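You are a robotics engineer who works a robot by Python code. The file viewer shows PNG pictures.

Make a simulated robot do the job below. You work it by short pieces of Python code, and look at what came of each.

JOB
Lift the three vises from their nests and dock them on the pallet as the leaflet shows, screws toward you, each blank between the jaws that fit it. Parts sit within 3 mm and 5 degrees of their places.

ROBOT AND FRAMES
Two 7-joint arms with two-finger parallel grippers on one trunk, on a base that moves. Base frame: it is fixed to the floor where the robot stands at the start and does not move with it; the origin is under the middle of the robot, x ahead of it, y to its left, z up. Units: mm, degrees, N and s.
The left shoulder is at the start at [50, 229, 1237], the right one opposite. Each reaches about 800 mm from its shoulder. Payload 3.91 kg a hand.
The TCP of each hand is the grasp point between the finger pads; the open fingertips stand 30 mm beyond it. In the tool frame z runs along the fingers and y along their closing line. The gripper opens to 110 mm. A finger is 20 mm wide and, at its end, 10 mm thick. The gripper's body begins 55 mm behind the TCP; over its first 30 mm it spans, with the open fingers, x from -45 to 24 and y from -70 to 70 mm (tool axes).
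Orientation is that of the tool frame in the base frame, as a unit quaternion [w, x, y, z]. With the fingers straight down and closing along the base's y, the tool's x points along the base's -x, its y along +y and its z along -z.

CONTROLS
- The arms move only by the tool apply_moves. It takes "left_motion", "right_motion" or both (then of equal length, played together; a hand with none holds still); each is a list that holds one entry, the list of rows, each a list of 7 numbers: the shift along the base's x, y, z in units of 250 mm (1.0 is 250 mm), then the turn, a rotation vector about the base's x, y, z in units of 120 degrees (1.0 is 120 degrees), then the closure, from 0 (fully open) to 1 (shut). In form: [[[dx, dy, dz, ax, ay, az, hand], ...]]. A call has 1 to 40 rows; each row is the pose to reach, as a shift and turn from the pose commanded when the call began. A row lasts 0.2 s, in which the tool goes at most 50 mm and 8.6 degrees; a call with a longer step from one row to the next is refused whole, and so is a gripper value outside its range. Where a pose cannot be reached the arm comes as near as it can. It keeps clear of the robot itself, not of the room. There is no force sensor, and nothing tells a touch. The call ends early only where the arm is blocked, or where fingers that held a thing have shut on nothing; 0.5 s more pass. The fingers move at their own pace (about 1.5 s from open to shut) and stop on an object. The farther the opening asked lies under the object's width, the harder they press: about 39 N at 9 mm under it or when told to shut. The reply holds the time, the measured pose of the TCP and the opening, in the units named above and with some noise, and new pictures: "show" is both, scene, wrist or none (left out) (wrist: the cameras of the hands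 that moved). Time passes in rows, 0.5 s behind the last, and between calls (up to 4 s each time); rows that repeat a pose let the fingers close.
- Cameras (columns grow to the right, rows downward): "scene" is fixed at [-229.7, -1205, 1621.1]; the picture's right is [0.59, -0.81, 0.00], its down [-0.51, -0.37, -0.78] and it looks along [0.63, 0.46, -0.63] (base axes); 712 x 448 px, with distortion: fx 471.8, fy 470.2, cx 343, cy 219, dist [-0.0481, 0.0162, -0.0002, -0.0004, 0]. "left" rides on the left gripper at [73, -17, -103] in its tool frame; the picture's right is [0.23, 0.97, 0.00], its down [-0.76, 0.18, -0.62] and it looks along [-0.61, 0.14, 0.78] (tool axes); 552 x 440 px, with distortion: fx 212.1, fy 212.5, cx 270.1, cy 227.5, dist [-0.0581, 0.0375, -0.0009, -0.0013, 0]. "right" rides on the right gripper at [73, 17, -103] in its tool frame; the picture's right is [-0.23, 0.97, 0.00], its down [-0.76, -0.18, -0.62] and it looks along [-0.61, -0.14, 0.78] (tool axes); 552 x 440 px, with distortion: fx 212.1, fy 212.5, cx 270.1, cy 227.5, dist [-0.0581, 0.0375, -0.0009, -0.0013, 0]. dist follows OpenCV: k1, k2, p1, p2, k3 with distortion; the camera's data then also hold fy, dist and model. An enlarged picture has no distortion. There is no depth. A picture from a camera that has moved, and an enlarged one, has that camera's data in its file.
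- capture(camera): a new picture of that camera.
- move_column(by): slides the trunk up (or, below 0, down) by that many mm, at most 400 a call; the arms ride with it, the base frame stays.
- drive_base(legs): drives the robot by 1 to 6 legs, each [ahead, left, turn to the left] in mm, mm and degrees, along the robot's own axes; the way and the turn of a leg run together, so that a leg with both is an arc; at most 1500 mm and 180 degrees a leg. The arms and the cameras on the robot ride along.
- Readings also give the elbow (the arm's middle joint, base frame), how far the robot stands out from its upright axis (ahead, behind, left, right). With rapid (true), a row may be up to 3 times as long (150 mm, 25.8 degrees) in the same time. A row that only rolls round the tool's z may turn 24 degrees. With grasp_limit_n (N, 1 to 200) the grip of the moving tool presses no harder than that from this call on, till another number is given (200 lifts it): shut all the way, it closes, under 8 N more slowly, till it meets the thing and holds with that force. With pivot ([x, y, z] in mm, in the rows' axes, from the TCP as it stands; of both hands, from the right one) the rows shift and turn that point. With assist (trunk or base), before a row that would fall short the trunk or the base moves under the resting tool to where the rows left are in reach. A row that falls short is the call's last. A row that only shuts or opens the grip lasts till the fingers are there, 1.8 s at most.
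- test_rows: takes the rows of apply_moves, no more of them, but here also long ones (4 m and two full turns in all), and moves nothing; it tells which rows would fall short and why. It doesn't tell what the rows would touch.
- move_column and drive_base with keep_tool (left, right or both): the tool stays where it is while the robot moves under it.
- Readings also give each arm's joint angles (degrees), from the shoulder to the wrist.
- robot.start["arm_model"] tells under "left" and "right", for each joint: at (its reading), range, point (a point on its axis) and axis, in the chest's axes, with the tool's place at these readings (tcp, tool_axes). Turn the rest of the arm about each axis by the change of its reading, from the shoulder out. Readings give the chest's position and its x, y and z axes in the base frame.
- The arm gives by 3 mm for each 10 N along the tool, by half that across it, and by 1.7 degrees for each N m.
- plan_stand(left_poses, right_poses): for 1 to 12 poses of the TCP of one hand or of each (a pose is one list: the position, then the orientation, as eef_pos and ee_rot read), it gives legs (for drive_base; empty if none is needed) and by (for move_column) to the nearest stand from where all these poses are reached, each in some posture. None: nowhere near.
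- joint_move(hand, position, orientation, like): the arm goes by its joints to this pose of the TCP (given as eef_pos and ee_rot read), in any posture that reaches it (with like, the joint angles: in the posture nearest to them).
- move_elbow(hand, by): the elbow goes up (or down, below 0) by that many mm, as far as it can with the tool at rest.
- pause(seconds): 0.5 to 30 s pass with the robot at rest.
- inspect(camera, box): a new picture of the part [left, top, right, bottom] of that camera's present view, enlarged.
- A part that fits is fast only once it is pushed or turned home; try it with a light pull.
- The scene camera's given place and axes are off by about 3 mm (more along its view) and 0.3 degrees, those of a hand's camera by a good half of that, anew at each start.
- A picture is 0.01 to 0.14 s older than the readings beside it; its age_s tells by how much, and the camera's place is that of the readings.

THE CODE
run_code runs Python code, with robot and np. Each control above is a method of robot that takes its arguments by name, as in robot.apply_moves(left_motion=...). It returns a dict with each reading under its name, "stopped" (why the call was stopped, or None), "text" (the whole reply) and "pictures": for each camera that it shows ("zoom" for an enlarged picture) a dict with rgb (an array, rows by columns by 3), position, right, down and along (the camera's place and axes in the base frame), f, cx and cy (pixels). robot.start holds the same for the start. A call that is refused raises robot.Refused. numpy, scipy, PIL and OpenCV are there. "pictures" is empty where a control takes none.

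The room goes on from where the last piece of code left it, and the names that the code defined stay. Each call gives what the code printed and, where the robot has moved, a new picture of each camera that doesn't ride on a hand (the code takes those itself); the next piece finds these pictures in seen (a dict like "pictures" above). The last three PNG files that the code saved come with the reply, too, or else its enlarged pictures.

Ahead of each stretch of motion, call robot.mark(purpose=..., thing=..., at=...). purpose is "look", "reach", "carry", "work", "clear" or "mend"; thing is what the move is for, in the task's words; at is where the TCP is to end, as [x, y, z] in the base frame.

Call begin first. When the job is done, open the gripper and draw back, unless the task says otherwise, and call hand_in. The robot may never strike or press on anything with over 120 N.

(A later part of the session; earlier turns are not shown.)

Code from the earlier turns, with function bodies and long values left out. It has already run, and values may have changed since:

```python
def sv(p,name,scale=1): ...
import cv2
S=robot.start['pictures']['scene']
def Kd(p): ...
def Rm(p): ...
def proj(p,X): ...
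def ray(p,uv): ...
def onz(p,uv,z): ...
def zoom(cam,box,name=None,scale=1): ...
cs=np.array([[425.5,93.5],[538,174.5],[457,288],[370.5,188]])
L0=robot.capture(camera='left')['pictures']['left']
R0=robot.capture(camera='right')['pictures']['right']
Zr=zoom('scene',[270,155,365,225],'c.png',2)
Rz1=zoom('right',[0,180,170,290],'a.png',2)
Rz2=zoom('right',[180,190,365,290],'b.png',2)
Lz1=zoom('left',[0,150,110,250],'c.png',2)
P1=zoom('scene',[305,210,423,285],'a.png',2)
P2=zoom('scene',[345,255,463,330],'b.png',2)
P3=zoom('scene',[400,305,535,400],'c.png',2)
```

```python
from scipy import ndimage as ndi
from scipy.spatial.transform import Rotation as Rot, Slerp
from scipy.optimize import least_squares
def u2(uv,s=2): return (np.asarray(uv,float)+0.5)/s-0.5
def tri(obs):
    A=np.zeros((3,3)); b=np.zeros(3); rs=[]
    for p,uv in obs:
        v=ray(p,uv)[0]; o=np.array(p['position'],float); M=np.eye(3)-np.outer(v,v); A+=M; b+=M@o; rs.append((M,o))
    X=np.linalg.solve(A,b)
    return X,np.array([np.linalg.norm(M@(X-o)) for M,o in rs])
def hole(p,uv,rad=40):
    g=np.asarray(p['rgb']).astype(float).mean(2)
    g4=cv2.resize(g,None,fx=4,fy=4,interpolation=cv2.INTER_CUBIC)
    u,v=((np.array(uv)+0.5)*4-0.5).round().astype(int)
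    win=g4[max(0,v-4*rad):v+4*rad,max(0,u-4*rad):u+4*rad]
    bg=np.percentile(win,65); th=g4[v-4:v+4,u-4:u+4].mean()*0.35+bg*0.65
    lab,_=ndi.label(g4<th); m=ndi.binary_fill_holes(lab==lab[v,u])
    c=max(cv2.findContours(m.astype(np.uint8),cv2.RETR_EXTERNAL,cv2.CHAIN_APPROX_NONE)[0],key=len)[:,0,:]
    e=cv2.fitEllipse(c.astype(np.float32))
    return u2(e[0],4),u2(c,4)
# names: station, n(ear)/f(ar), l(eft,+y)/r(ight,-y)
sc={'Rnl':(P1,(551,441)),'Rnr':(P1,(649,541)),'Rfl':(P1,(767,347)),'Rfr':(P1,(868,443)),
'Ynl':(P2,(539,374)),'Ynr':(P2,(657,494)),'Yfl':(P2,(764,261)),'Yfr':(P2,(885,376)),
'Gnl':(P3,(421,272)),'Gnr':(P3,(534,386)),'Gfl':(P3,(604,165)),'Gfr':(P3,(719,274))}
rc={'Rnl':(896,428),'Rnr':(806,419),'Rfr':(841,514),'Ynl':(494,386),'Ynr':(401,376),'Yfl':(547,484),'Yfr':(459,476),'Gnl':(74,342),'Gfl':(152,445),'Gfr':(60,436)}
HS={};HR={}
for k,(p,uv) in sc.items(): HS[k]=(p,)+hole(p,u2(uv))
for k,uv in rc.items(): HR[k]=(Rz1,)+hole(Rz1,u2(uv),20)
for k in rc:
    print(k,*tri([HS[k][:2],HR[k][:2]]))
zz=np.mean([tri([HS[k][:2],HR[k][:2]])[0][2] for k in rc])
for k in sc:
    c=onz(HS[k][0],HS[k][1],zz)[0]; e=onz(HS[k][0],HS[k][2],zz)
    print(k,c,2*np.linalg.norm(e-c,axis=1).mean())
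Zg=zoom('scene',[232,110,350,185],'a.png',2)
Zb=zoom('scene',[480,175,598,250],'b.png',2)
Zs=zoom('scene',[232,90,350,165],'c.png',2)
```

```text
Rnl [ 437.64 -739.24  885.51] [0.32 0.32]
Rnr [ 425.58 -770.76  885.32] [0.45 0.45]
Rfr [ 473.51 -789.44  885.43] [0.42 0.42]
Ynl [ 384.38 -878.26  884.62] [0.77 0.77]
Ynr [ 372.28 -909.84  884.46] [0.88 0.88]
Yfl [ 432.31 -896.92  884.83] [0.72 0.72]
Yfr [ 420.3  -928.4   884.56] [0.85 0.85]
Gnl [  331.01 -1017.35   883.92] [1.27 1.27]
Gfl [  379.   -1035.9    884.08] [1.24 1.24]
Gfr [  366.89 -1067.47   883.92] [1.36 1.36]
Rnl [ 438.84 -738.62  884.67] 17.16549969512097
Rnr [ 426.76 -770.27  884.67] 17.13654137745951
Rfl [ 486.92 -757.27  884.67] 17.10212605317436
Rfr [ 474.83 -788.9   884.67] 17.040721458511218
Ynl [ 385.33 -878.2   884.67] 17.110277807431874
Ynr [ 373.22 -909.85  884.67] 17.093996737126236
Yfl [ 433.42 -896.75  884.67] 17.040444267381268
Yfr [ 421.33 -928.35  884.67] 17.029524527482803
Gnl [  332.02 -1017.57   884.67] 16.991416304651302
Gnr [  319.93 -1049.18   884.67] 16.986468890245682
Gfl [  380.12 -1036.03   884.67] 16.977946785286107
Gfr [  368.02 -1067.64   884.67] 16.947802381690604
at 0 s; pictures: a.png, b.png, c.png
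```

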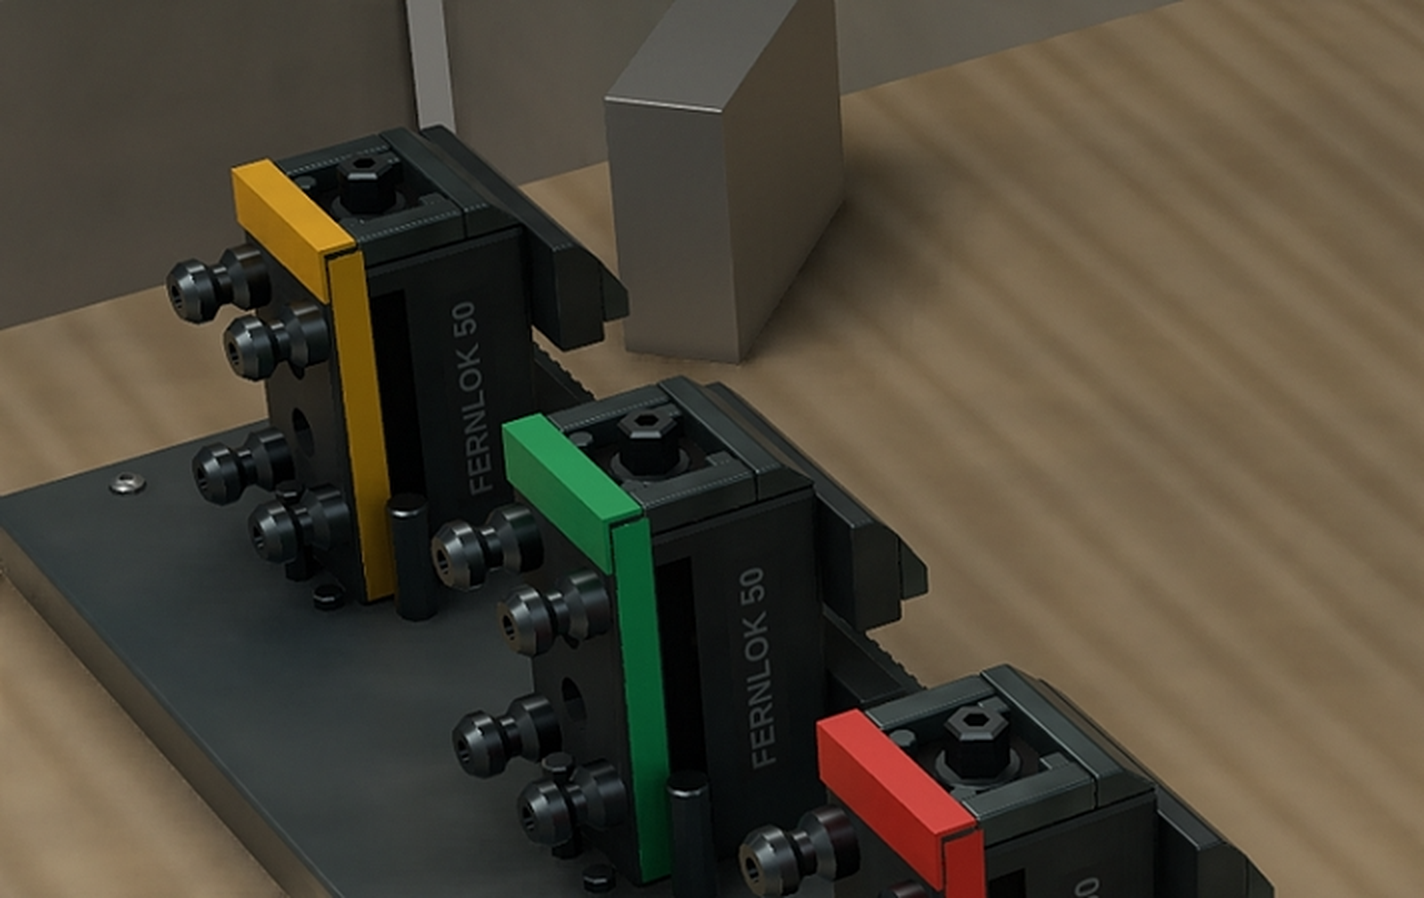

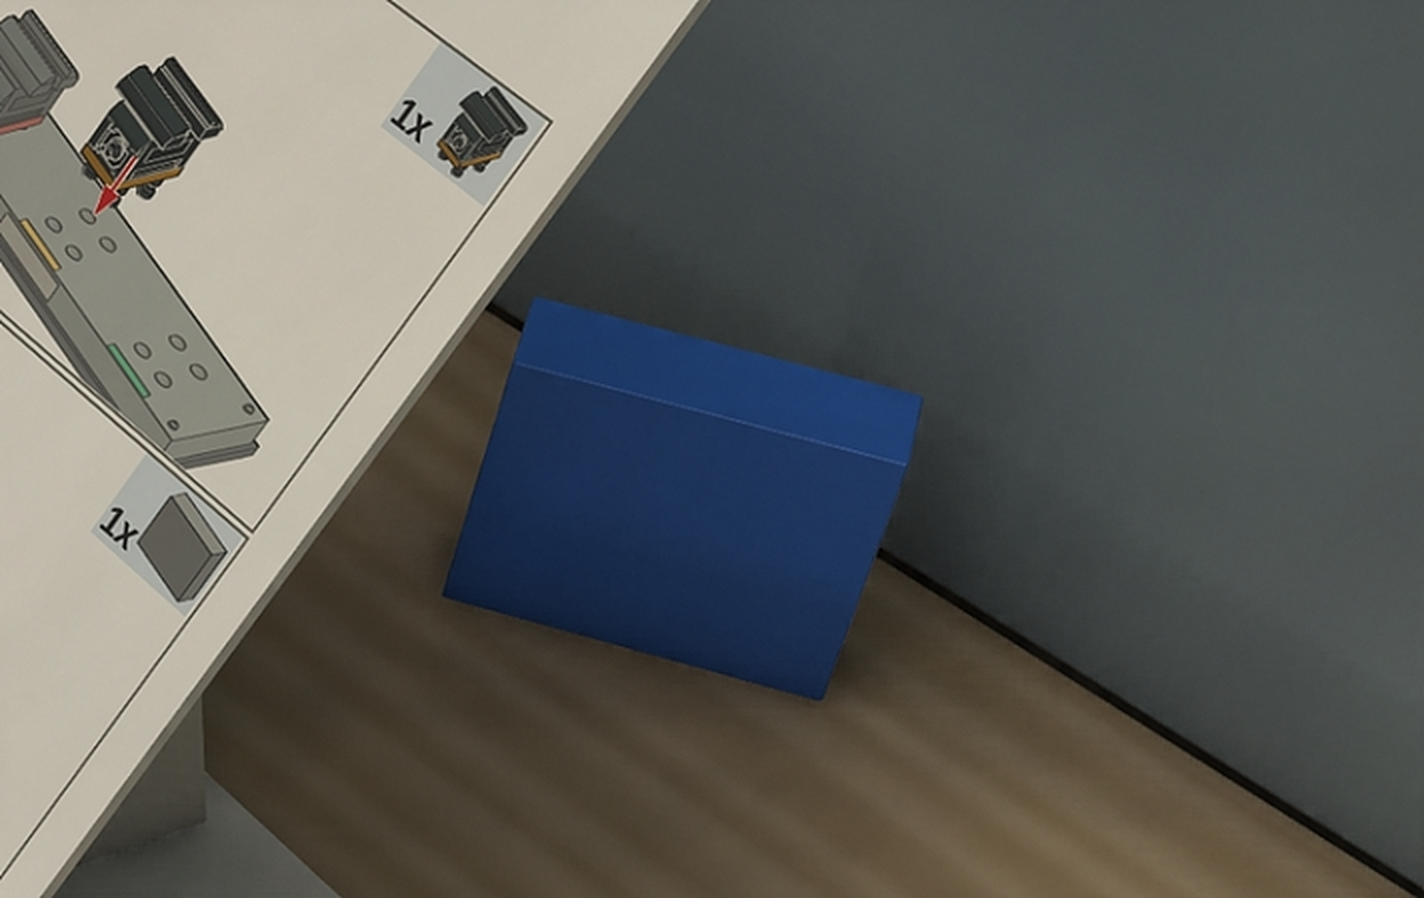

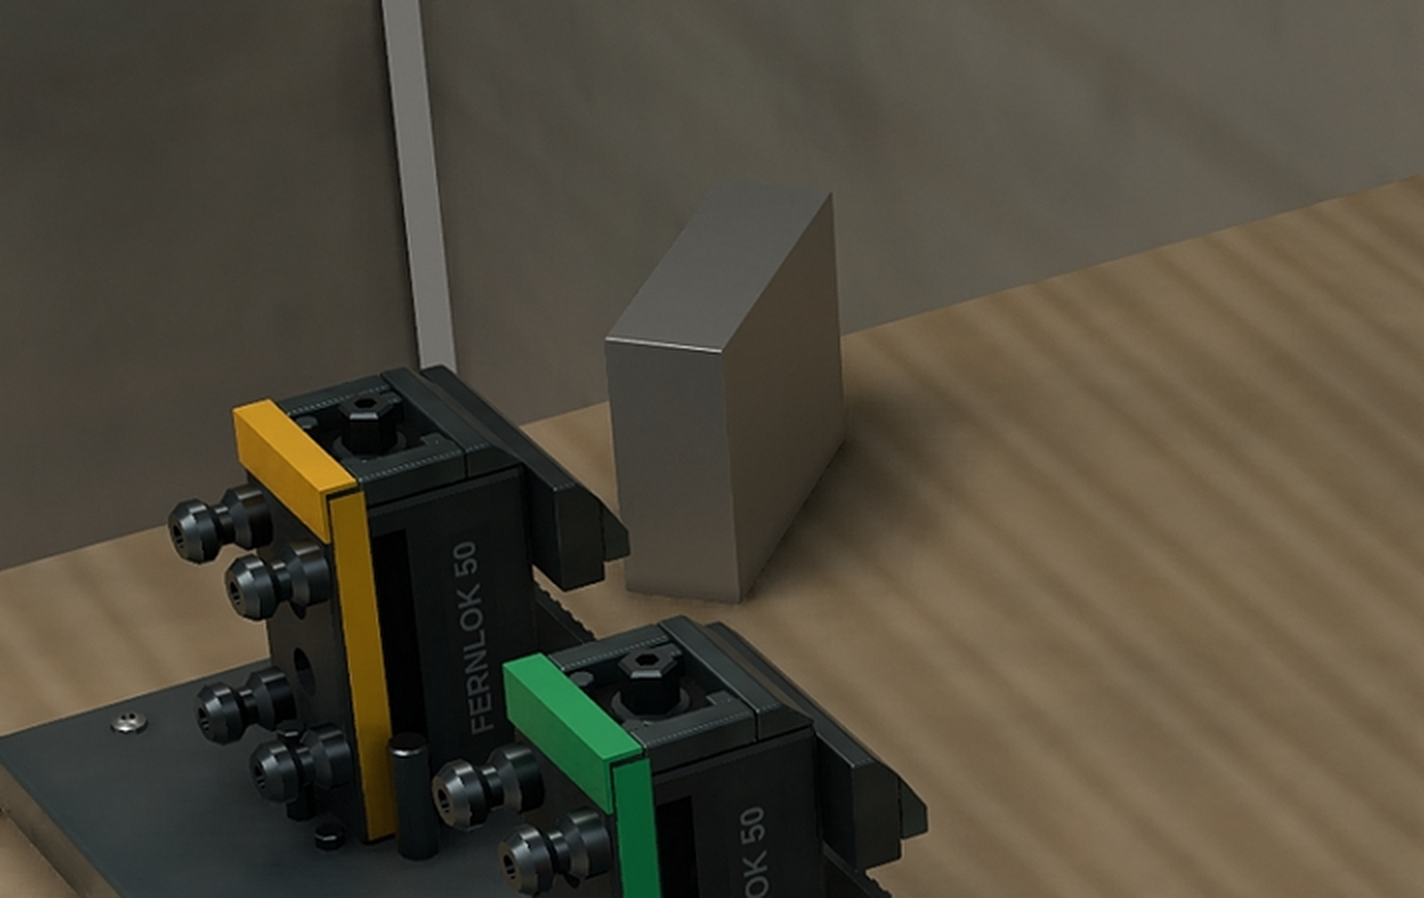

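```python
TH=-21.0
RT=Rot.from_euler('z',TH,degrees=True).as_matrix()
def toT(X): return np.asarray(X,float)@RT
def frT(X): return np.asarray(X,float)@RT.T
# stud tips (u: upper, d: lower; l/r)
st={'Rul':[(Zr,(413,352)),(Rz2,(138,508))],'Rur':[(Zr,(497,434)),(Rz2,(138,508))]}
st={'Rul':[(Zr,(413,352)),(Rz2,(225,517))],'Rur':[(Zr,(497,434)),(Rz2,(138,508))],'Rdl':[(Zr,(429,565)),(Rz2,(251,433))],'Rdr':[(Zr,(511,650)),(Rz2,(171,424))],
'Gul':[(Zg,(442,560)),(Lz1,(318,387))],'Gur':[(Zg,(509,626)),(Lz1,(98,297)),(Rz2,(504,545))],'Gdl':[(Zg,(462,748)),(Lz1,(531,267))],'Gdr':[(Zg,(528,816)),(Lz1,(340,183))]}
for k,o in st.items():
    X,e=tri([(p,u2(uv)) for p,uv in o]); print(k,X,toT(X),e)
for k,o in {'nest screw nl':[(Zg,(127,482)),(Rz2,(992,470))],'nest screw fr':[(Zr,(1008,723)),(Rz2,(89,512))],'G hex':[(Zg,(648,421)),(Lz1,(73,598))]}.items():
    X,e=tri([(p,u2(uv)) for p,uv in o]); print(k,X,toT(X),e)
def vert(p,top,bot,ztop=None,zbot=None):
    if ztop is not None:
        A=onz(p,u2(top),ztop)[0]; v=ray(p,u2(bot))[0]
    else:
        A=onz(p,u2(bot),zbot)[0]; v=ray(p,u2(top))[0]
    o=p['position']; t=np.dot(A[:2]-o[:2],v[:2])/np.dot(v[:2],v[:2]); return A,o+t*v
print('pallet edge',vert(P3,(594,724),(578,791),ztop=883))
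print('pallet base',vert(P3,(570,823),(567,841),ztop=859))
print('nest edge',vert(Zr,(1185,714),(1184,783),ztop=875))
for k in sc: print(k,toT(onz(HS[k][0],HS[k][1],883)[0]))
print('pallet corners',toT(onz(P1,u2([(196,344),(765,109)]),883)),toT(onz(P3,u2([(594,724),(1095,392)]),883)))
ZT=853
print('table',toT(onz(S,[(197,148),(366,102),(689,310),(430,447)],ZT)))
print('leaf bottom',toT(onz(S,[(370.5,188),(457,288),(523,264)],ZT)))
for t,b in [((607,339),(628,591)),((722,352),(741,603)),((832,192),(846,440))]: print('grey',toT(vert(Zs,t,b,zbot=ZT)))
for t,b in [((515,363),(443,596)),((906,465),(822,700))]: print('blue',toT(vert(Zb,t,b,zbot=ZT)))
```

```text
Rul [ 491.8  -526.29  952.17] [ 647.74 -315.08  952.17] [0.42 0.42]
Rur [ 479.24 -558.26  952.48] [ 647.47 -349.43  952.48] [0.08 0.08]
Rdl [ 492.76 -525.54  899.72] [ 648.36 -314.04  899.72] [0.79 0.79]
Rdr [ 480.23 -557.51  899.78] [ 648.12 -348.39  899.78] [0.52 0.52]
Gul [ 545.4  -386.11  950.61] [ 647.54 -165.01  950.61] [0.33 0.33]
Gur [ 533.57 -419.22  950.93] [ 648.37 -200.16  950.93] [0.89 1.68 2.07]
Gdl [ 544.98 -385.92  899.45] [ 647.08 -164.98  899.45] [0.39 0.39]
Gdr [ 533.14 -417.62  899.09] [ 647.4  -198.82  899.09] [0.45 0.45]
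nest screw nl [ 609.67 -205.57  879.66] [642.85  26.57 879.66] [0.93 0.93]
nest screw fr [ 542.8  -633.49  876.27] [ 733.77 -396.9   876.27] [0.14 0.14]
G hex [ 582.7  -418.96  980.58] [ 694.14 -182.31  980.58] [0.51 0.51]
pallet edge (array([  258.6 , -1092.27,   883.  ]), array([  258.68, -1092.6 ,   860.19]))
pallet base (array([  252.36, -1094.15,   859.  ]), array([  252.43, -1094.47,   852.87]))
nest edge (array([ 567.86, -659.65,  875.  ]), array([ 567.9 , -659.7 ,  857.18]))
Rnl [ 675.43 -530.77  883.  ]
Rnr [ 675.49 -564.72  883.  ]
Rfl [ 727.11 -530.95  883.  ]
Rfr [ 727.16 -564.89  883.  ]
Ynl [ 675.49 -680.59  883.  ]
Ynr [ 675.53 -714.56  883.  ]
Yfl [ 727.15 -680.68  883.  ]
Yfr [ 727.19 -714.58  883.  ]
Gnl [ 675.66 -830.14  883.  ]
Gnr [ 675.71 -864.06  883.  ]
Gfl [ 727.3  -830.15  883.  ]
Gfr [ 727.34 -864.07  883.  ]
pallet corners [[ 631.92 -468.32  883.  ]
 [ 770.67 -468.7   883.  ]] [[ 632.86 -927.05  883.  ]
 [ 770.8  -926.88  883.  ]]
table [[  541.36   162.25   853.  ]
 [ 1197.15   148.09   853.  ]
 [ 1189.48 -1066.17   853.  ]
 [  532.53  -981.77   853.  ]]
leaf bottom [[ 879.73 -326.13  853.  ]
 [ 816.33 -744.24  853.  ]
 [ 999.8  -773.08  853.  ]]
grey [[802.82  60.13 853.  ]
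 [803.15  59.98 929.92]]
grey [[826.12  37.   853.  ]
 [826.06  37.03 929.51]]
grey [[897.43 105.49 853.  ]
 [897.66 105.37 930.71]]
blue [[1101.64 -666.33  853.  ]
 [1101.83 -666.65  916.7 ]]
blue [[1142.03 -733.97  853.  ]
 [1141.96 -733.83  916.53]]
at 0 s; pictures: none, as the robot has not moved
```

```python
A,B=onz(S,[(370.5,188),(457,288)],ZT+2)
e=(B-A)/np.linalg.norm(B-A)
def onplane(p,uv,P0,n):
    v=ray(p,uv); o=np.array(p['position'],float); return o+v*((np.dot(P0-o,n))/(v@n))[:,None]
C=onplane(S,[(425.5,93.5)],A,e)[0]; D=onplane(S,[(538,174.5)],B,e)[0]
print('leaf',toT([A,B,C,D]))
print('hidden',toT(onz(S,cs,ZT)),toT(onz(S,cs,ZT+55)))
print('scene cam T',toT(S['position']))
# vise side profile
vv=RT[:,1]
side=frT([0,-331.7-25,0]); jaw=frT([0,-331.7-39,0])
print('body',toT(onplane(Zr,u2([(619,319),(657,305),(638,721),(848,268),(856,648),(671,365),(708,354),(716,610),(785,262)]),side,vv)))
print('jaw',toT(onplane(Zr,u2([(892,332),(922,325),(945,338),(977,374),(976,402),(946,411),(945,432),(895,450),(897,502),(945,484),(947,504),(976,495),(976,522),(948,568),(925,603),(898,611)]),jaw,vv)))
zoom('scene',[0,0,230,160],'a.png',2)
zoom('scene',[0,150,300,448],'b.png',2)
zoom('scene',[480,180,712,448],'c.png',1.5)
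```

```text
leaf [[ 878.01 -328.42  855.  ]
 [ 814.77 -745.44  855.  ]
 [1026.45 -350.94 1112.65]
 [ 957.78 -767.13 1115.09]]
hidden [[1439.63   86.38  853.  ]
 [1341.26 -539.16  853.  ]
 [ 816.33 -744.24  853.  ]
 [ 879.73 -326.13  853.  ]] [[1352.11   -6.25  908.  ]
 [1260.79 -587.    908.  ]
 [ 773.44 -777.4   908.  ]
 [ 832.31 -389.23  908.  ]]
scene cam T [  217.39 -1207.28  1621.1 ]
body [[ 671.45 -356.7   974.4 ]
 [ 679.86 -356.7   974.56]
 [ 670.99 -356.7   877.18]
 [ 722.72 -356.7   967.67]
 [ 722.49 -356.7   874.51]
 [ 682.31 -356.7   959.71]
 [ 690.61 -356.7   959.22]
 [ 690.01 -356.7   897.39]
 [ 708.53 -356.7   974.15]]
jaw [[ 724.05 -370.7   960.05]
 [ 730.94 -370.7   959.17]
 [ 736.21 -370.7   954.17]
 [ 743.58 -370.7   942.85]
 [ 743.29 -370.7   936.22]
 [ 736.24 -370.7   936.7 ]
 [ 735.95 -370.7   931.73]
 [ 724.24 -370.7   931.84]
 [ 724.49 -370.7   919.07]
 [ 735.8  -370.7   919.09]
 [ 736.22 -370.7   914.  ]
 [ 743.12 -370.7   913.54]
 [ 743.07 -370.7   906.86]
 [ 736.28 -370.7   898.04]
 [ 730.7  -370.7   891.47]
 [ 724.26 -370.7   892.05]]
at 0 s; pictures: a.png, b.png, c.png
```

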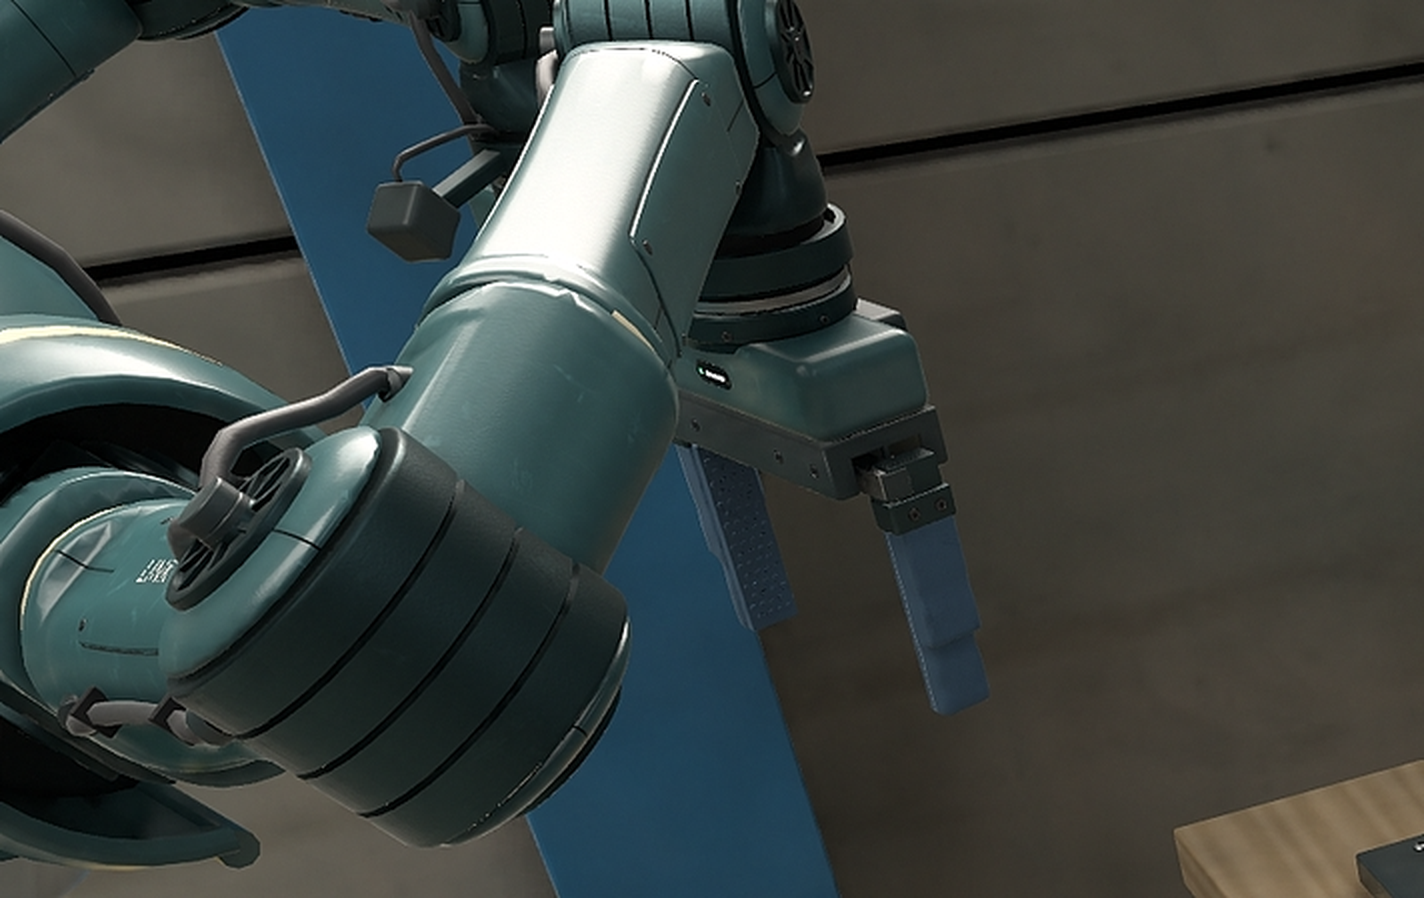

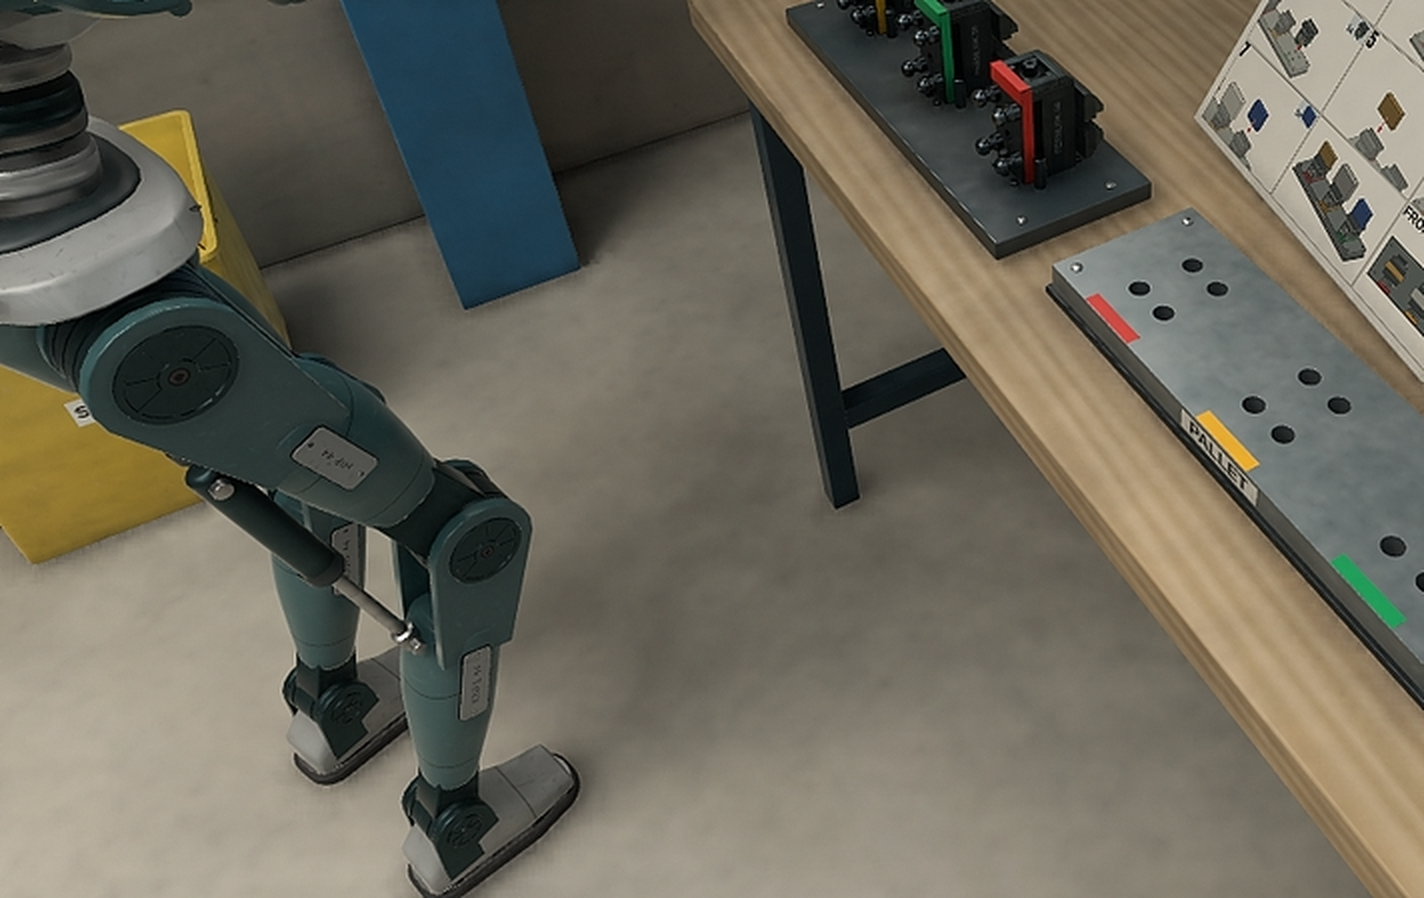

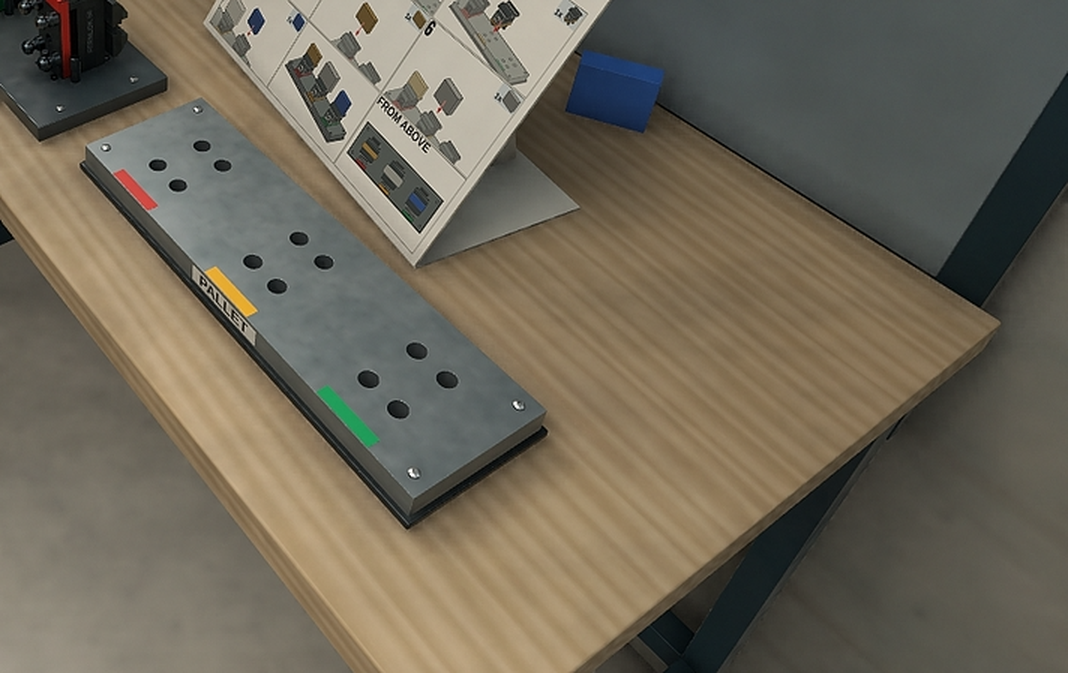

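```python
print('wall line',toT(onz(Zb,u2([(490,312),(880,557),(1420,895)]),ZT)), toT(onz(S,[(372,105),(404,126),(666,293)],ZT)))
print('blue top',toT(onz(Zb,u2([(515,363),(906,465),(922,396),(535,297)]),916.6)))
print('table right edge',toT(onz(S,[(689,310),(600,378),(510,445)],ZT)))
print('leg/pillar/bin',toT(onz(S,[(247,321),(122,252),(160,240),(0,328)],0)))
AM=robot.start['arm_model']
def fk(h,q,full=False):
    m=AM[h]; R=np.eye(3); t=np.zeros(3); pts=[]; axs=[]
    for i in range(7):
        a=np.array(m['axis'][i]); a=a/np.linalg.norm(a); p=np.array(m['point'][i])
        pts.append(R@p+t); axs.append(R@a)
        Ri=cv2.Rodrigues(a*np.radians(q[i]-m['at'][i]))[0]
        t=t+R@(p-Ri@p); R=R@Ri
    P=R@np.array(m['tcp'])+t; Q=R@np.array(m['tool_axes']).T
    return (P,Q,np.array(pts),np.array(axs)) if full else (P,Q)
def ik(h,P,Q,q0,it=60,center=0.0):
    rg=np.array(AM[h]['range']); q=np.array(q0,float)
    for _ in range(it):
        p,R,pts,axs=fk(h,q,True)
        e=np.r_[(P-p)/300,Rot.from_matrix(Q@R.T).as_rotvec()]
        if np.linalg.norm(e)<1e-4: break
        J=np.vstack([np.cross(axs,p-pts).T/300,axs.T])
        w=np.ones(7)
        for k in range(3):
            Jw=J*w; dq=w*(Jw.T@np.linalg.solve(Jw@Jw.T+1e-3*np.eye(6),e))
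            bad=((q+np.degrees(dq)>rg[:,1])&(dq>0))|((q+np.degrees(dq)<rg[:,0])&(dq<0))
            if not bad.any(): break
            w[bad]=0.02
        n=np.abs(dq).max()
        if n>0.3: dq*=0.3/n
        q=np.clip(q+np.degrees(dq),rg[:,0],rg[:,1])
    p,R=fk(h,q)
    return q,np.linalg.norm(P-p)+5*np.degrees(Rot.from_matrix(Q@R.T).magnitude())
def margin(h,q):
    rg=np.array(AM[h]['range']); return np.minimum(q-rg[:,0],rg[:,1]-q).min()
def Ry(a): return Rot.from_euler('y',a,degrees=True).as_matrix()
def Rz(a): return Rot.from_euler('z',a,degrees=True).as_matrix()
def Rx(a): return Rot.from_euler('x',a,degrees=True).as_matrix()
DOWN=np.diag([-1.,1,-1])
def toC(stand,P,Q):  # stand=(u,v,heading in T,chest z)
    R=Rz(stand[2]); return R.T@(np.array(P,float)-[stand[0],stand[1],stand[3]]),R.T@Q
def sols(h,stand,P,Q,n=30):
    rg=np.array(AM[h]['range']); rs=np.random.RandomState(0); out=[]
    for _ in range(n):
        q,e=ik(h,*toC(stand,P,Q),rg[:,0]+rs.rand(7)*(rg[:,1]-rg[:,0]))
        if e<0.5: out.append((margin(h,q),q,Rz(stand[2])@fk(h,q,True)[2][3]+[stand[0],stand[1],stand[3]]))
    return sorted(out,key=lambda x:-x[0])
print(fk('right',np.zeros(7),True))
stand=(270,-170,0,1237)
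al=15
for name,P,Q in [('pickR',(700,-332,935),Ry(al)@Rz(180)@DOWN),('pickY',(700,-32,935),Ry(al)@Rz(180)@DOWN),('placeR',(692,-548,913),Ry(al-90)@Rz(180)@DOWN),('placeG',(692,-847,913),Ry(al-90)@Rz(180)@DOWN)]:
    print(name)
    for s in sols('right',stand,P,Q)[:5]: print('  ',round(s[0]),s[1].round(),s[2].round())
```

```text
wall line [[1192.58 -601.27  853.  ]
 [1192.95 -709.26  853.  ]
 [1193.73 -840.43  853.  ]] [[ 1200.94   114.37   853.  ]
 [ 1196.18   -82.53   853.  ]
 [ 1195.78 -1011.69   853.  ]]
blue top [[1101.96 -666.57  916.6 ]
 [1141.87 -733.87  916.6 ]
 [1164.36 -720.54  916.6 ]
 [1124.19 -653.01  916.6 ]]
table right edge [[ 1189.48 -1066.17   853.  ]
 [  881.15 -1058.45   853.  ]
 [  644.69 -1051.99   853.  ]]
leg/pillar/bin [[ 580.27  121.35    0.  ]
 [ 222.72  876.12    0.  ]
 [ 414.57  863.44    0.  ]
 [-345.87  661.43    0.  ]]
(array([  49.97, -228.99, -800.03]), array([[-1.,  0.,  0.],
       [ 0.,  1.,  0.],
       [-0.,  0., -1.]]), array([[  50.  , -164.6 ,    0.  ],
       [  50.  , -229.  ,    0.  ],
       [  50.03, -228.99,  -93.02],
       [  70.04, -228.97, -310.02],
       [  50.06, -229.01, -406.  ],
       [  50.06, -228.99, -610.03],
       [  50.01, -228.96, -665.03]]), array([[ 0., -1.,  0.],
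       [-1.,  0., -0.],
       [ 0.,  0., -1.],
       [ 0., -1., -0.],
       [ 0.,  0., -1.],
       [ 0., -1., -0.],
       [ 0.,  0., -1.]]))
pickR
   35 [  90.   34. -112.   93.  -78.   77.   54.] [ 586. -559. 1229.]
   35 [  90.   34. -112.   93.  102.  -76. -126.] [ 587. -558. 1231.]
   31 [  93.   33. -116.   93.  -75.   74.   54.] [ 589. -555. 1242.]
   30 [ 80.  37. -97.  93. -86.  85.  56.] [ 576. -568. 1189.]
   18 [  66.   36.  -79.   93.   83.  -97. -125.] [ 561. -566. 1136.]
pickY
   6 [  70.  -17.  -80.   46.   78.  -95. -118.] [ 593. -288. 1140.]
   5 [  81.  -18. -103.   46.  -75.   83.   62.] [ 606. -287. 1188.]
   5 [  66.  -18.  -74.   46. -109.   98.   62.] [ 587. -285. 1127.]
   5 [  66.  -18.  -74.   46. -109.   98.   62.] [ 587. -285. 1127.]
   5 [  83.  -18. -108.   46.  -70.   81.   61.] [ 606. -284. 1198.]
placeR
   30 [  57.   79. -115.  114.  124.   55.  137.] [ 380. -700. 1188.]
   30 [-30.  55.  -6. 114. 129.  24. 102.] [ 248. -652. 1071.]
   30 [-25.  65. -17. 114. 123.  32. 115.] [ 279. -678. 1107.]
   30 [  3.  78. -54. 114. 122.  46. 129.] [ 335. -699. 1156.]
   30 [  58.   79. -116.  114.  -56.  -55.  -43.] [ 381. -700. 1188.]
placeG
   54 [  2.  37.  46.  56. -82.  55. -84.] [ 343. -599. 1000.]
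   54 [ -9.  49.  26.  56. -48.  41. -92.] [ 306. -640. 1041.]
   54 [  0.  39.  43.  56. -78.  53. -85.] [ 335. -605. 1005.]
   54 [ -2.  41.  39.  56. 109. -50.  94.] [ 326. -613. 1012.]
   53 [ -13.   55.   17.   56.  -31.   37. -100.] [ 300. -656. 1063.]
at 0 s; pictures: none, as the robot has not moved
```

```python
import time
def best(h,stand,P,Q,seeds):
    o=[]
    for s in seeds:
        q,e=ik(h,*toC(stand,P,Q),s,it=40)
        if e<0.5: o.append((margin(h,q),q))
    return max(o,key=lambda x:x[0]) if o else (-1,np.zeros(7))
QP=Ry(al)@Rz(180)@DOWN; QD=Ry(al-90)@Rz(180)@DOWN
sp=[[90,34,-112,93,-78,77,54],[70,20,-80,70,-100,90,54]]
sd=[[-20,55,0,90,-40,40,-90],[58,79,-116,114,-56,-55,-43],[0,60,-30,100,-56,-30,-50]]
t=time.time()
for stand in [(270,-170,0,1237),(270,-120,0,1237),(300,-120,0,1237),(250,-130,0,1200),(280,-130,0,1200),(240,-150,10,1237),(260,-150,10,1237),(260,-130,10,1200),(220,-160,21,1237),(280,-130,5,1237)]:
    o=[best('right',stand,P,QP,sp)[0] for P in [(703,-332,940),(703,-32,940),(703,-32,1070),(703,-182,940)]]+[best('right',stand,P,QD,sd)[0] for P in [(687,-548,916),(600,-548,950),(687,-698,916),(687,-847,916)]]
    print(stand,np.round(o))
print(time.time()-t)
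def quat(R):
    x=Rot.from_matrix(R).as_quat(); return [x[3],x[0],x[1],x[2]]
def poseB(P,Q): return [float(a) for a in list(frT(P))+quat(RT@Q)]
print(robot.plan_stand(right_poses=[poseB(P,QP) for P in [(703,-332,940),(703,-32,940),(703,-32,1070)]]+[poseB(P,QD) for P in [(687,-548,916),(600,-548,950),(687,-847,916)]])['text'])
```

```text
(270, -170, 0, 1237) [36.  6.  8. 34. 29. 15. 33. 51.]
(270, -120, 0, 1237) [34. 17. 18. 38. 34. 21. 36. 31.]
(300, -120, 0, 1237) [33. 20. 20. 37. 31. 19. 30. 37.]
(250, -130, 0, 1200) [33. 13. 14. 34. 29. 15. 34. 43.]
(280, -130, 0, 1200) [34. 16. 17. 35. 26. 13. 33. 49.]
(240, -150, 10, 1237) [33. 23. 25. 37. 29. 18. 27. 43.]
(260, -150, 10, 1237) [32. 25. 27. 37. 28. 17. 35. 38.]
(260, -130, 10, 1200) [33. 29. 24. 37. 25. 14. 29. 34.]
(220, -160, 21, 1237) [31. 37. 27. 35. 25. 18. 24. 35.]
(280, -130, 5, 1237) [33. 22. 24. 37. 28. 18. 28. 40.]
0.3384082317352295
legs: [[225.0, -300.0, 0.0]]
by: 0.0
at 0 s; pictures: scene
```

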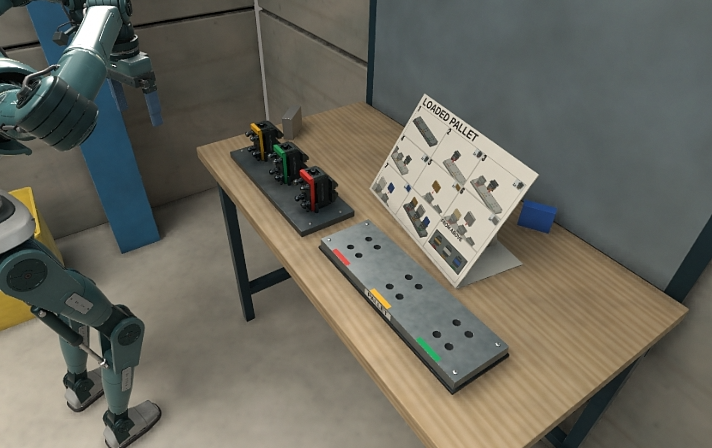

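```python
r=robot.capture(camera='right'); print(r.keys(), r['text'])
for i in range(4):
    p=robot.capture(camera='right')['pictures']['right']; print(p['position'],repr(np.round(p['right'],5).tolist()),np.round(p['along'],5).tolist())
F0=zoom('scene',[80,58,198,133],'a.png',2)
Fa=zoom('right',[135,180,227,254],'b.png',2)
Fb=zoom('right',[330,145,422,219],'c.png',2)
def qR(q): return Rot.from_quat([q[1],q[2],q[3],q[0]]).as_matrix()
P0=np.array(robot.start['right_eef_pos']); Q0=qR(robot.start['right_ee_rot'])
print(repr(robot.start['right_ee_rot']))
tips=np.array([[x,y,30] for y in (-65,-55,55,65) for x in (10,-10)],float)
for p in (F0,Fa,Fb): print((proj(p,P0+tips@Q0.T)+0.5)*2-0.5)
```

```text
dict_keys(['stopped', 'text', 'taken', 'pictures']) taken
[ 170.3 -321.6 1308.4] [0.2287, 0.9735, -0.0003] [0.6062, -0.1427, -0.7823]
[ 170.3 -321.6 1308.4] [0.2287, 0.9735, -0.0003] [0.6062, -0.1427, -0.7823]
[ 170.3 -321.6 1308.4] [0.2287, 0.9735, -0.0003] [0.6062, -0.1427, -0.7823]
[ 170.3 -321.6 1308.4] [0.2287, 0.9735, -0.0003] [0.6062, -0.1427, -0.7823]
[-0.001, 0.0, 1.0, 0.0]
[[ 925.46  846.94]
 [1022.02  803.18]
 [ 889.36  830.76]
 [ 985.93  787.42]
 [ 514.23  662.61]
 [ 610.65  623.56]
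 [ 482.01  648.17]
 [ 578.4   609.47]]
[[ 562.5   236.48]
 [ 707.74  488.49]
 [ 711.49  204.22]
 [ 847.    460.79]
 [2555.8  -195.17]
 [2554.98  121.07]
 [2744.69 -236.08]
 [2728.28   86.6 ]]
[[-1728.84   653.11]
 [-1585.62   901.59]
 [-1581.92   621.3 ]
 [-1448.32   874.28]
 [  236.56   227.5 ]
 [  235.75   539.32]
 [  422.81   187.17]
 [  406.63   505.33]]
at 0 s; pictures: a.png, b.png, c.png
```

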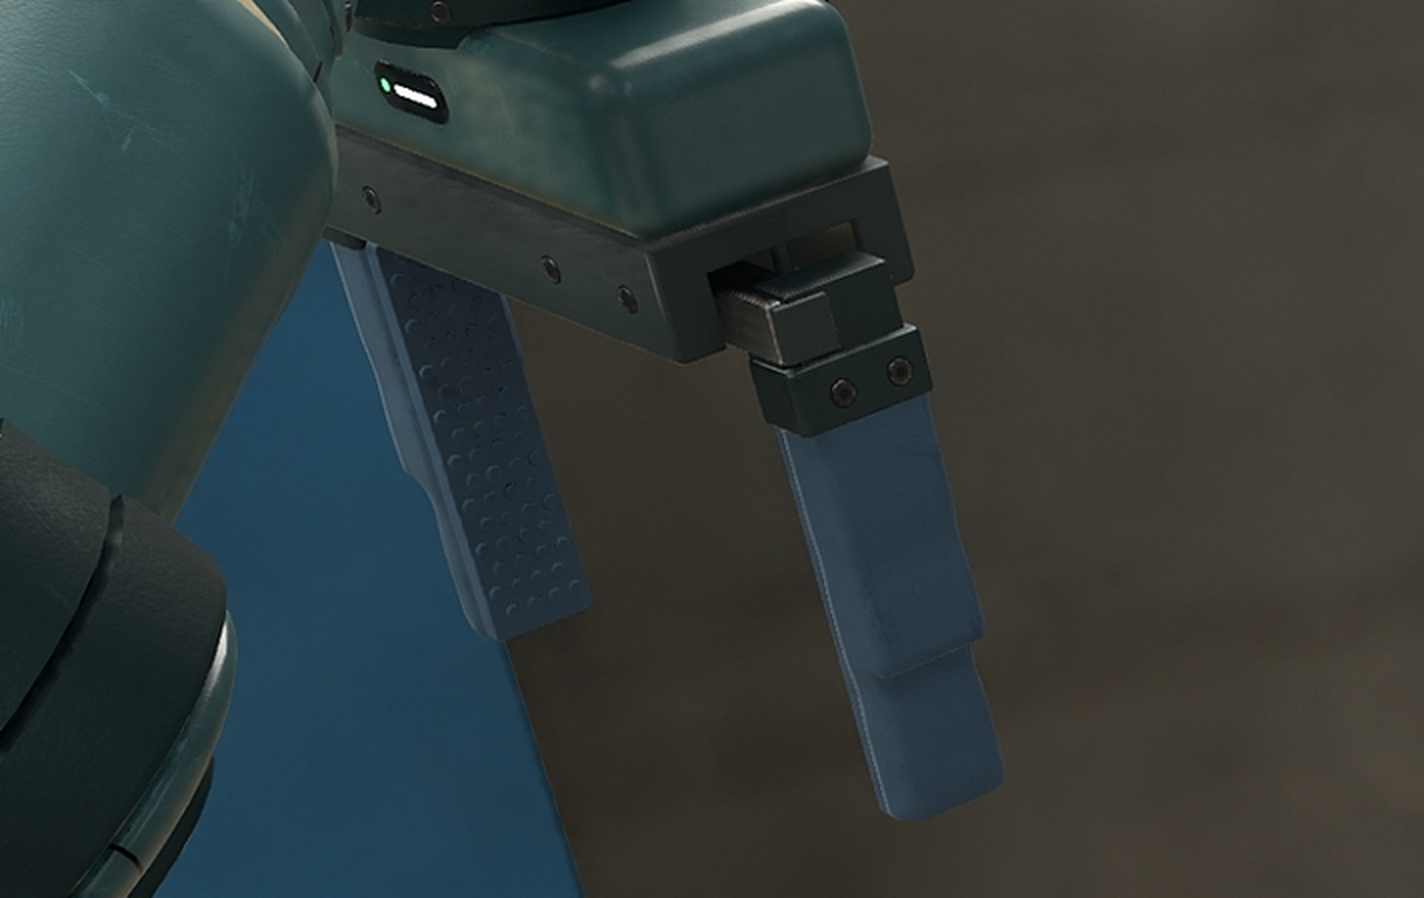

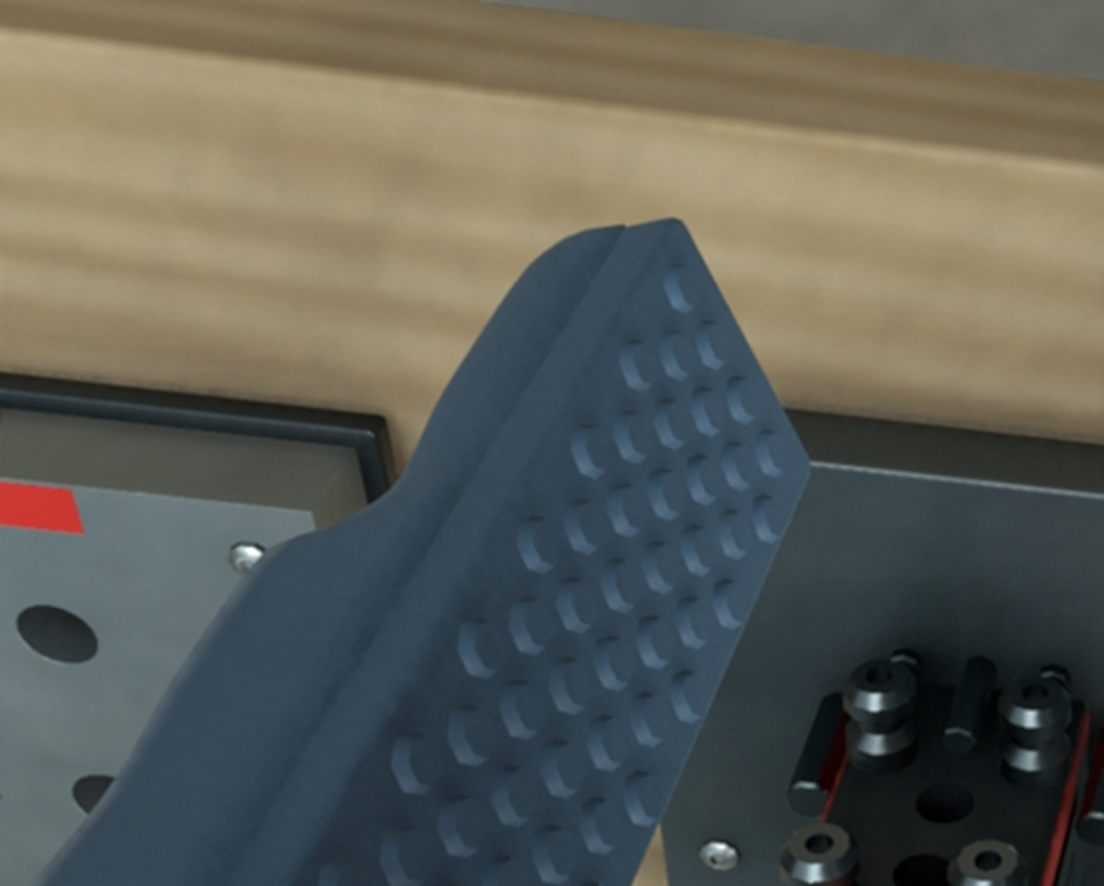

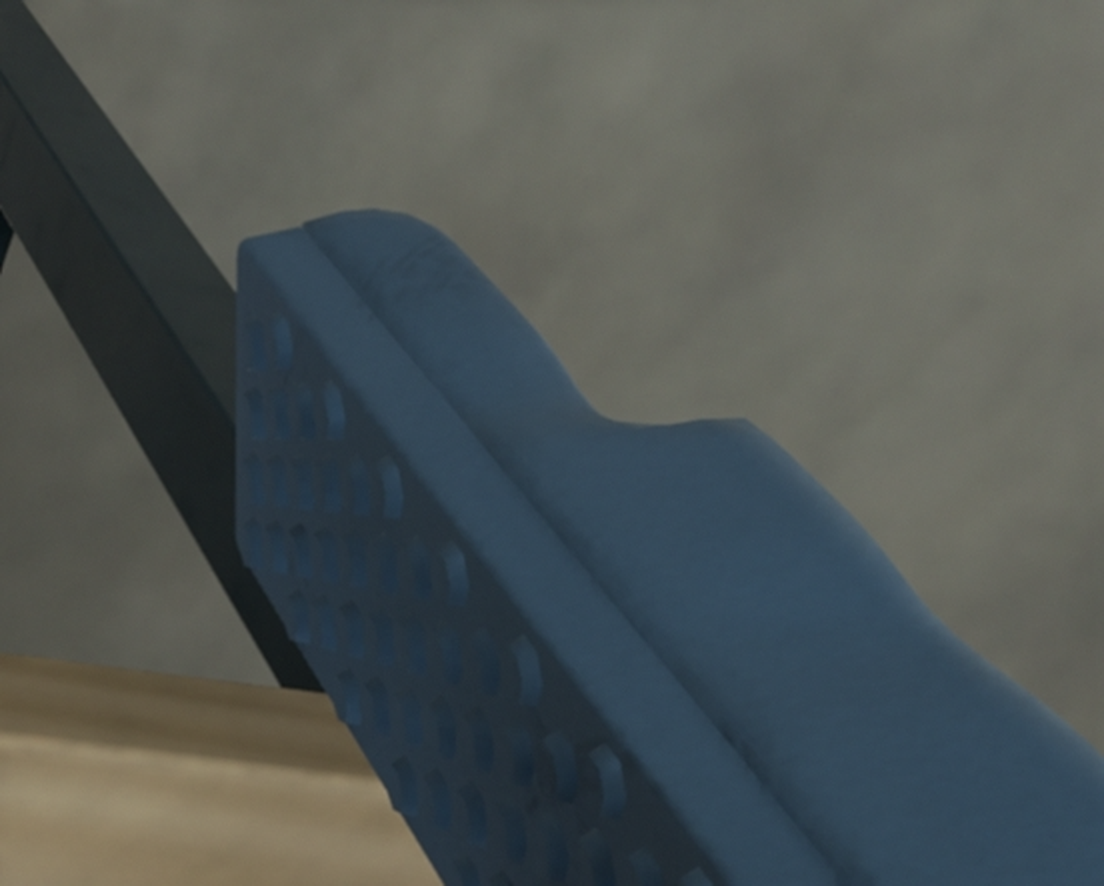

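```python
LAST=dict(robot.start)
def upd(r):
    global LAST
    LAST=r
    if r['stopped']: print('STOPPED',r['stopped'])
    return r
def cur(h): return toT(LAST[h+'_eef_pos']), RT.T@qR(LAST[h+'_ee_rot'])
def curstand():
    c=toT(LAST['chest position']); a=toT(LAST['chest axes'][0]); return (c[0],c[1],np.degrees(np.arctan2(a[1],a[0])),c[2])
def rv(Q): return np.degrees(Rot.from_matrix(Q).as_rotvec())
def show(h,Qref=None):
    P,Q=cur(h); print(h,'T',P,'' if Qref is None else ('roterr',rv(Q@Qref.T)),'w',LAST[h+'_width'],'q',np.array(LAST[h+'_joint angles']),'elbow',toT(LAST[h+'_elbow']).round(),'stand',np.array(curstand()),'t',LAST['clock'])
def leg(a,b):
    th=b[2]-a[2]; d=Rz(a[2]+th/2).T@np.array([b[0]-a[0],b[1]-a[1],0]); k=np.sinc(np.radians(th/2)/np.pi)
    return [float(d[0]/k),float(d[1]/k),float(th)]
def ride(h,b):
    a=curstand(); P,Q=toC(a,*cur(h)); return [float(x) for x in frT(Rz(b[2])@P+[b[0],b[1],a[3]]).round()]
def at(P): return [float(x) for x in frT(P).round()]
S1=(260,-140,8)
print(leg(curstand(),S1))
robot.mark(purpose='reach',thing='red vise',at=ride('right',S1))
r=upd(robot.drive_base(legs=[leg(curstand(),S1)])); print(r['text']); show('right'); show('left')
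```

```text
[216.43364023428592, -201.1499048178744, -13.0]
clock: 2.5
left_eef_pos: [531.9, -313.6, 1162.7]
left_ee_rot: [0.001, 0.114, 0.994, -0.002]
left_width: 109.9
left_joint angles: [109.4, 14.5, -88.6, 104.8, -70.2, 91.2, -89.2]
left_elbow: [584.9, -21.0, 1338.7]
right_eef_pos: [351.7, -605.6, 1205.9]
right_ee_rot: [0.0, 0.114, 0.994, -0.001]
right_width: 109.9
right_joint angles: [31.8, 107.1, -0.2, 134.6, -56.1, 101.4, -136.9]
right_elbow: [93.5, -737.8, 1326.3]
trunk travel left (down, up): [-457.0, 46.0]
robot x, y, heading: [197.7, -223.6, -13.1]
stands out: [408.0, 295.0, 337.0, 596.0]
chest position: [193.0, -222.1, 1236.5]
chest axes: [[0.9741, -0.2259, 0.0003], [0.2259, 0.9741, -0.0008], [-0.0001, 0.0008, 1.0]]
right T [ 545.37 -439.34 1205.9 ]  w 109.9 q [  31.8  107.1   -0.2  134.6  -56.1  101.4 -136.9] elbow [ 352. -655. 1326.] stand [ 259.77 -138.18    7.94 1236.5 ] t 2.5
left T [ 608.96 -102.15 1162.7 ]  w 109.9 q [109.4  14.5 -88.6 104.8 -70.2  91.2 -89.2] elbow [ 554.  190. 1339.] stand [ 259.77 -138.18    7.94 1236.5 ] t 2.5
at 2 s; pictures: scene
```

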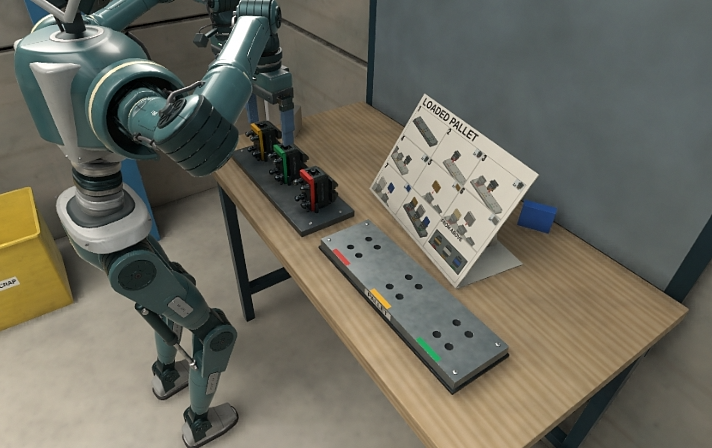

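```python
L1=robot.capture(camera='left')['pictures']['left']; R1=robot.capture(camera='right')['pictures']['right']
sv(L1,'a.png',2); sv(R1,'b.png',2)
```

```text
at 2 s; pictures: a.png, b.png
```

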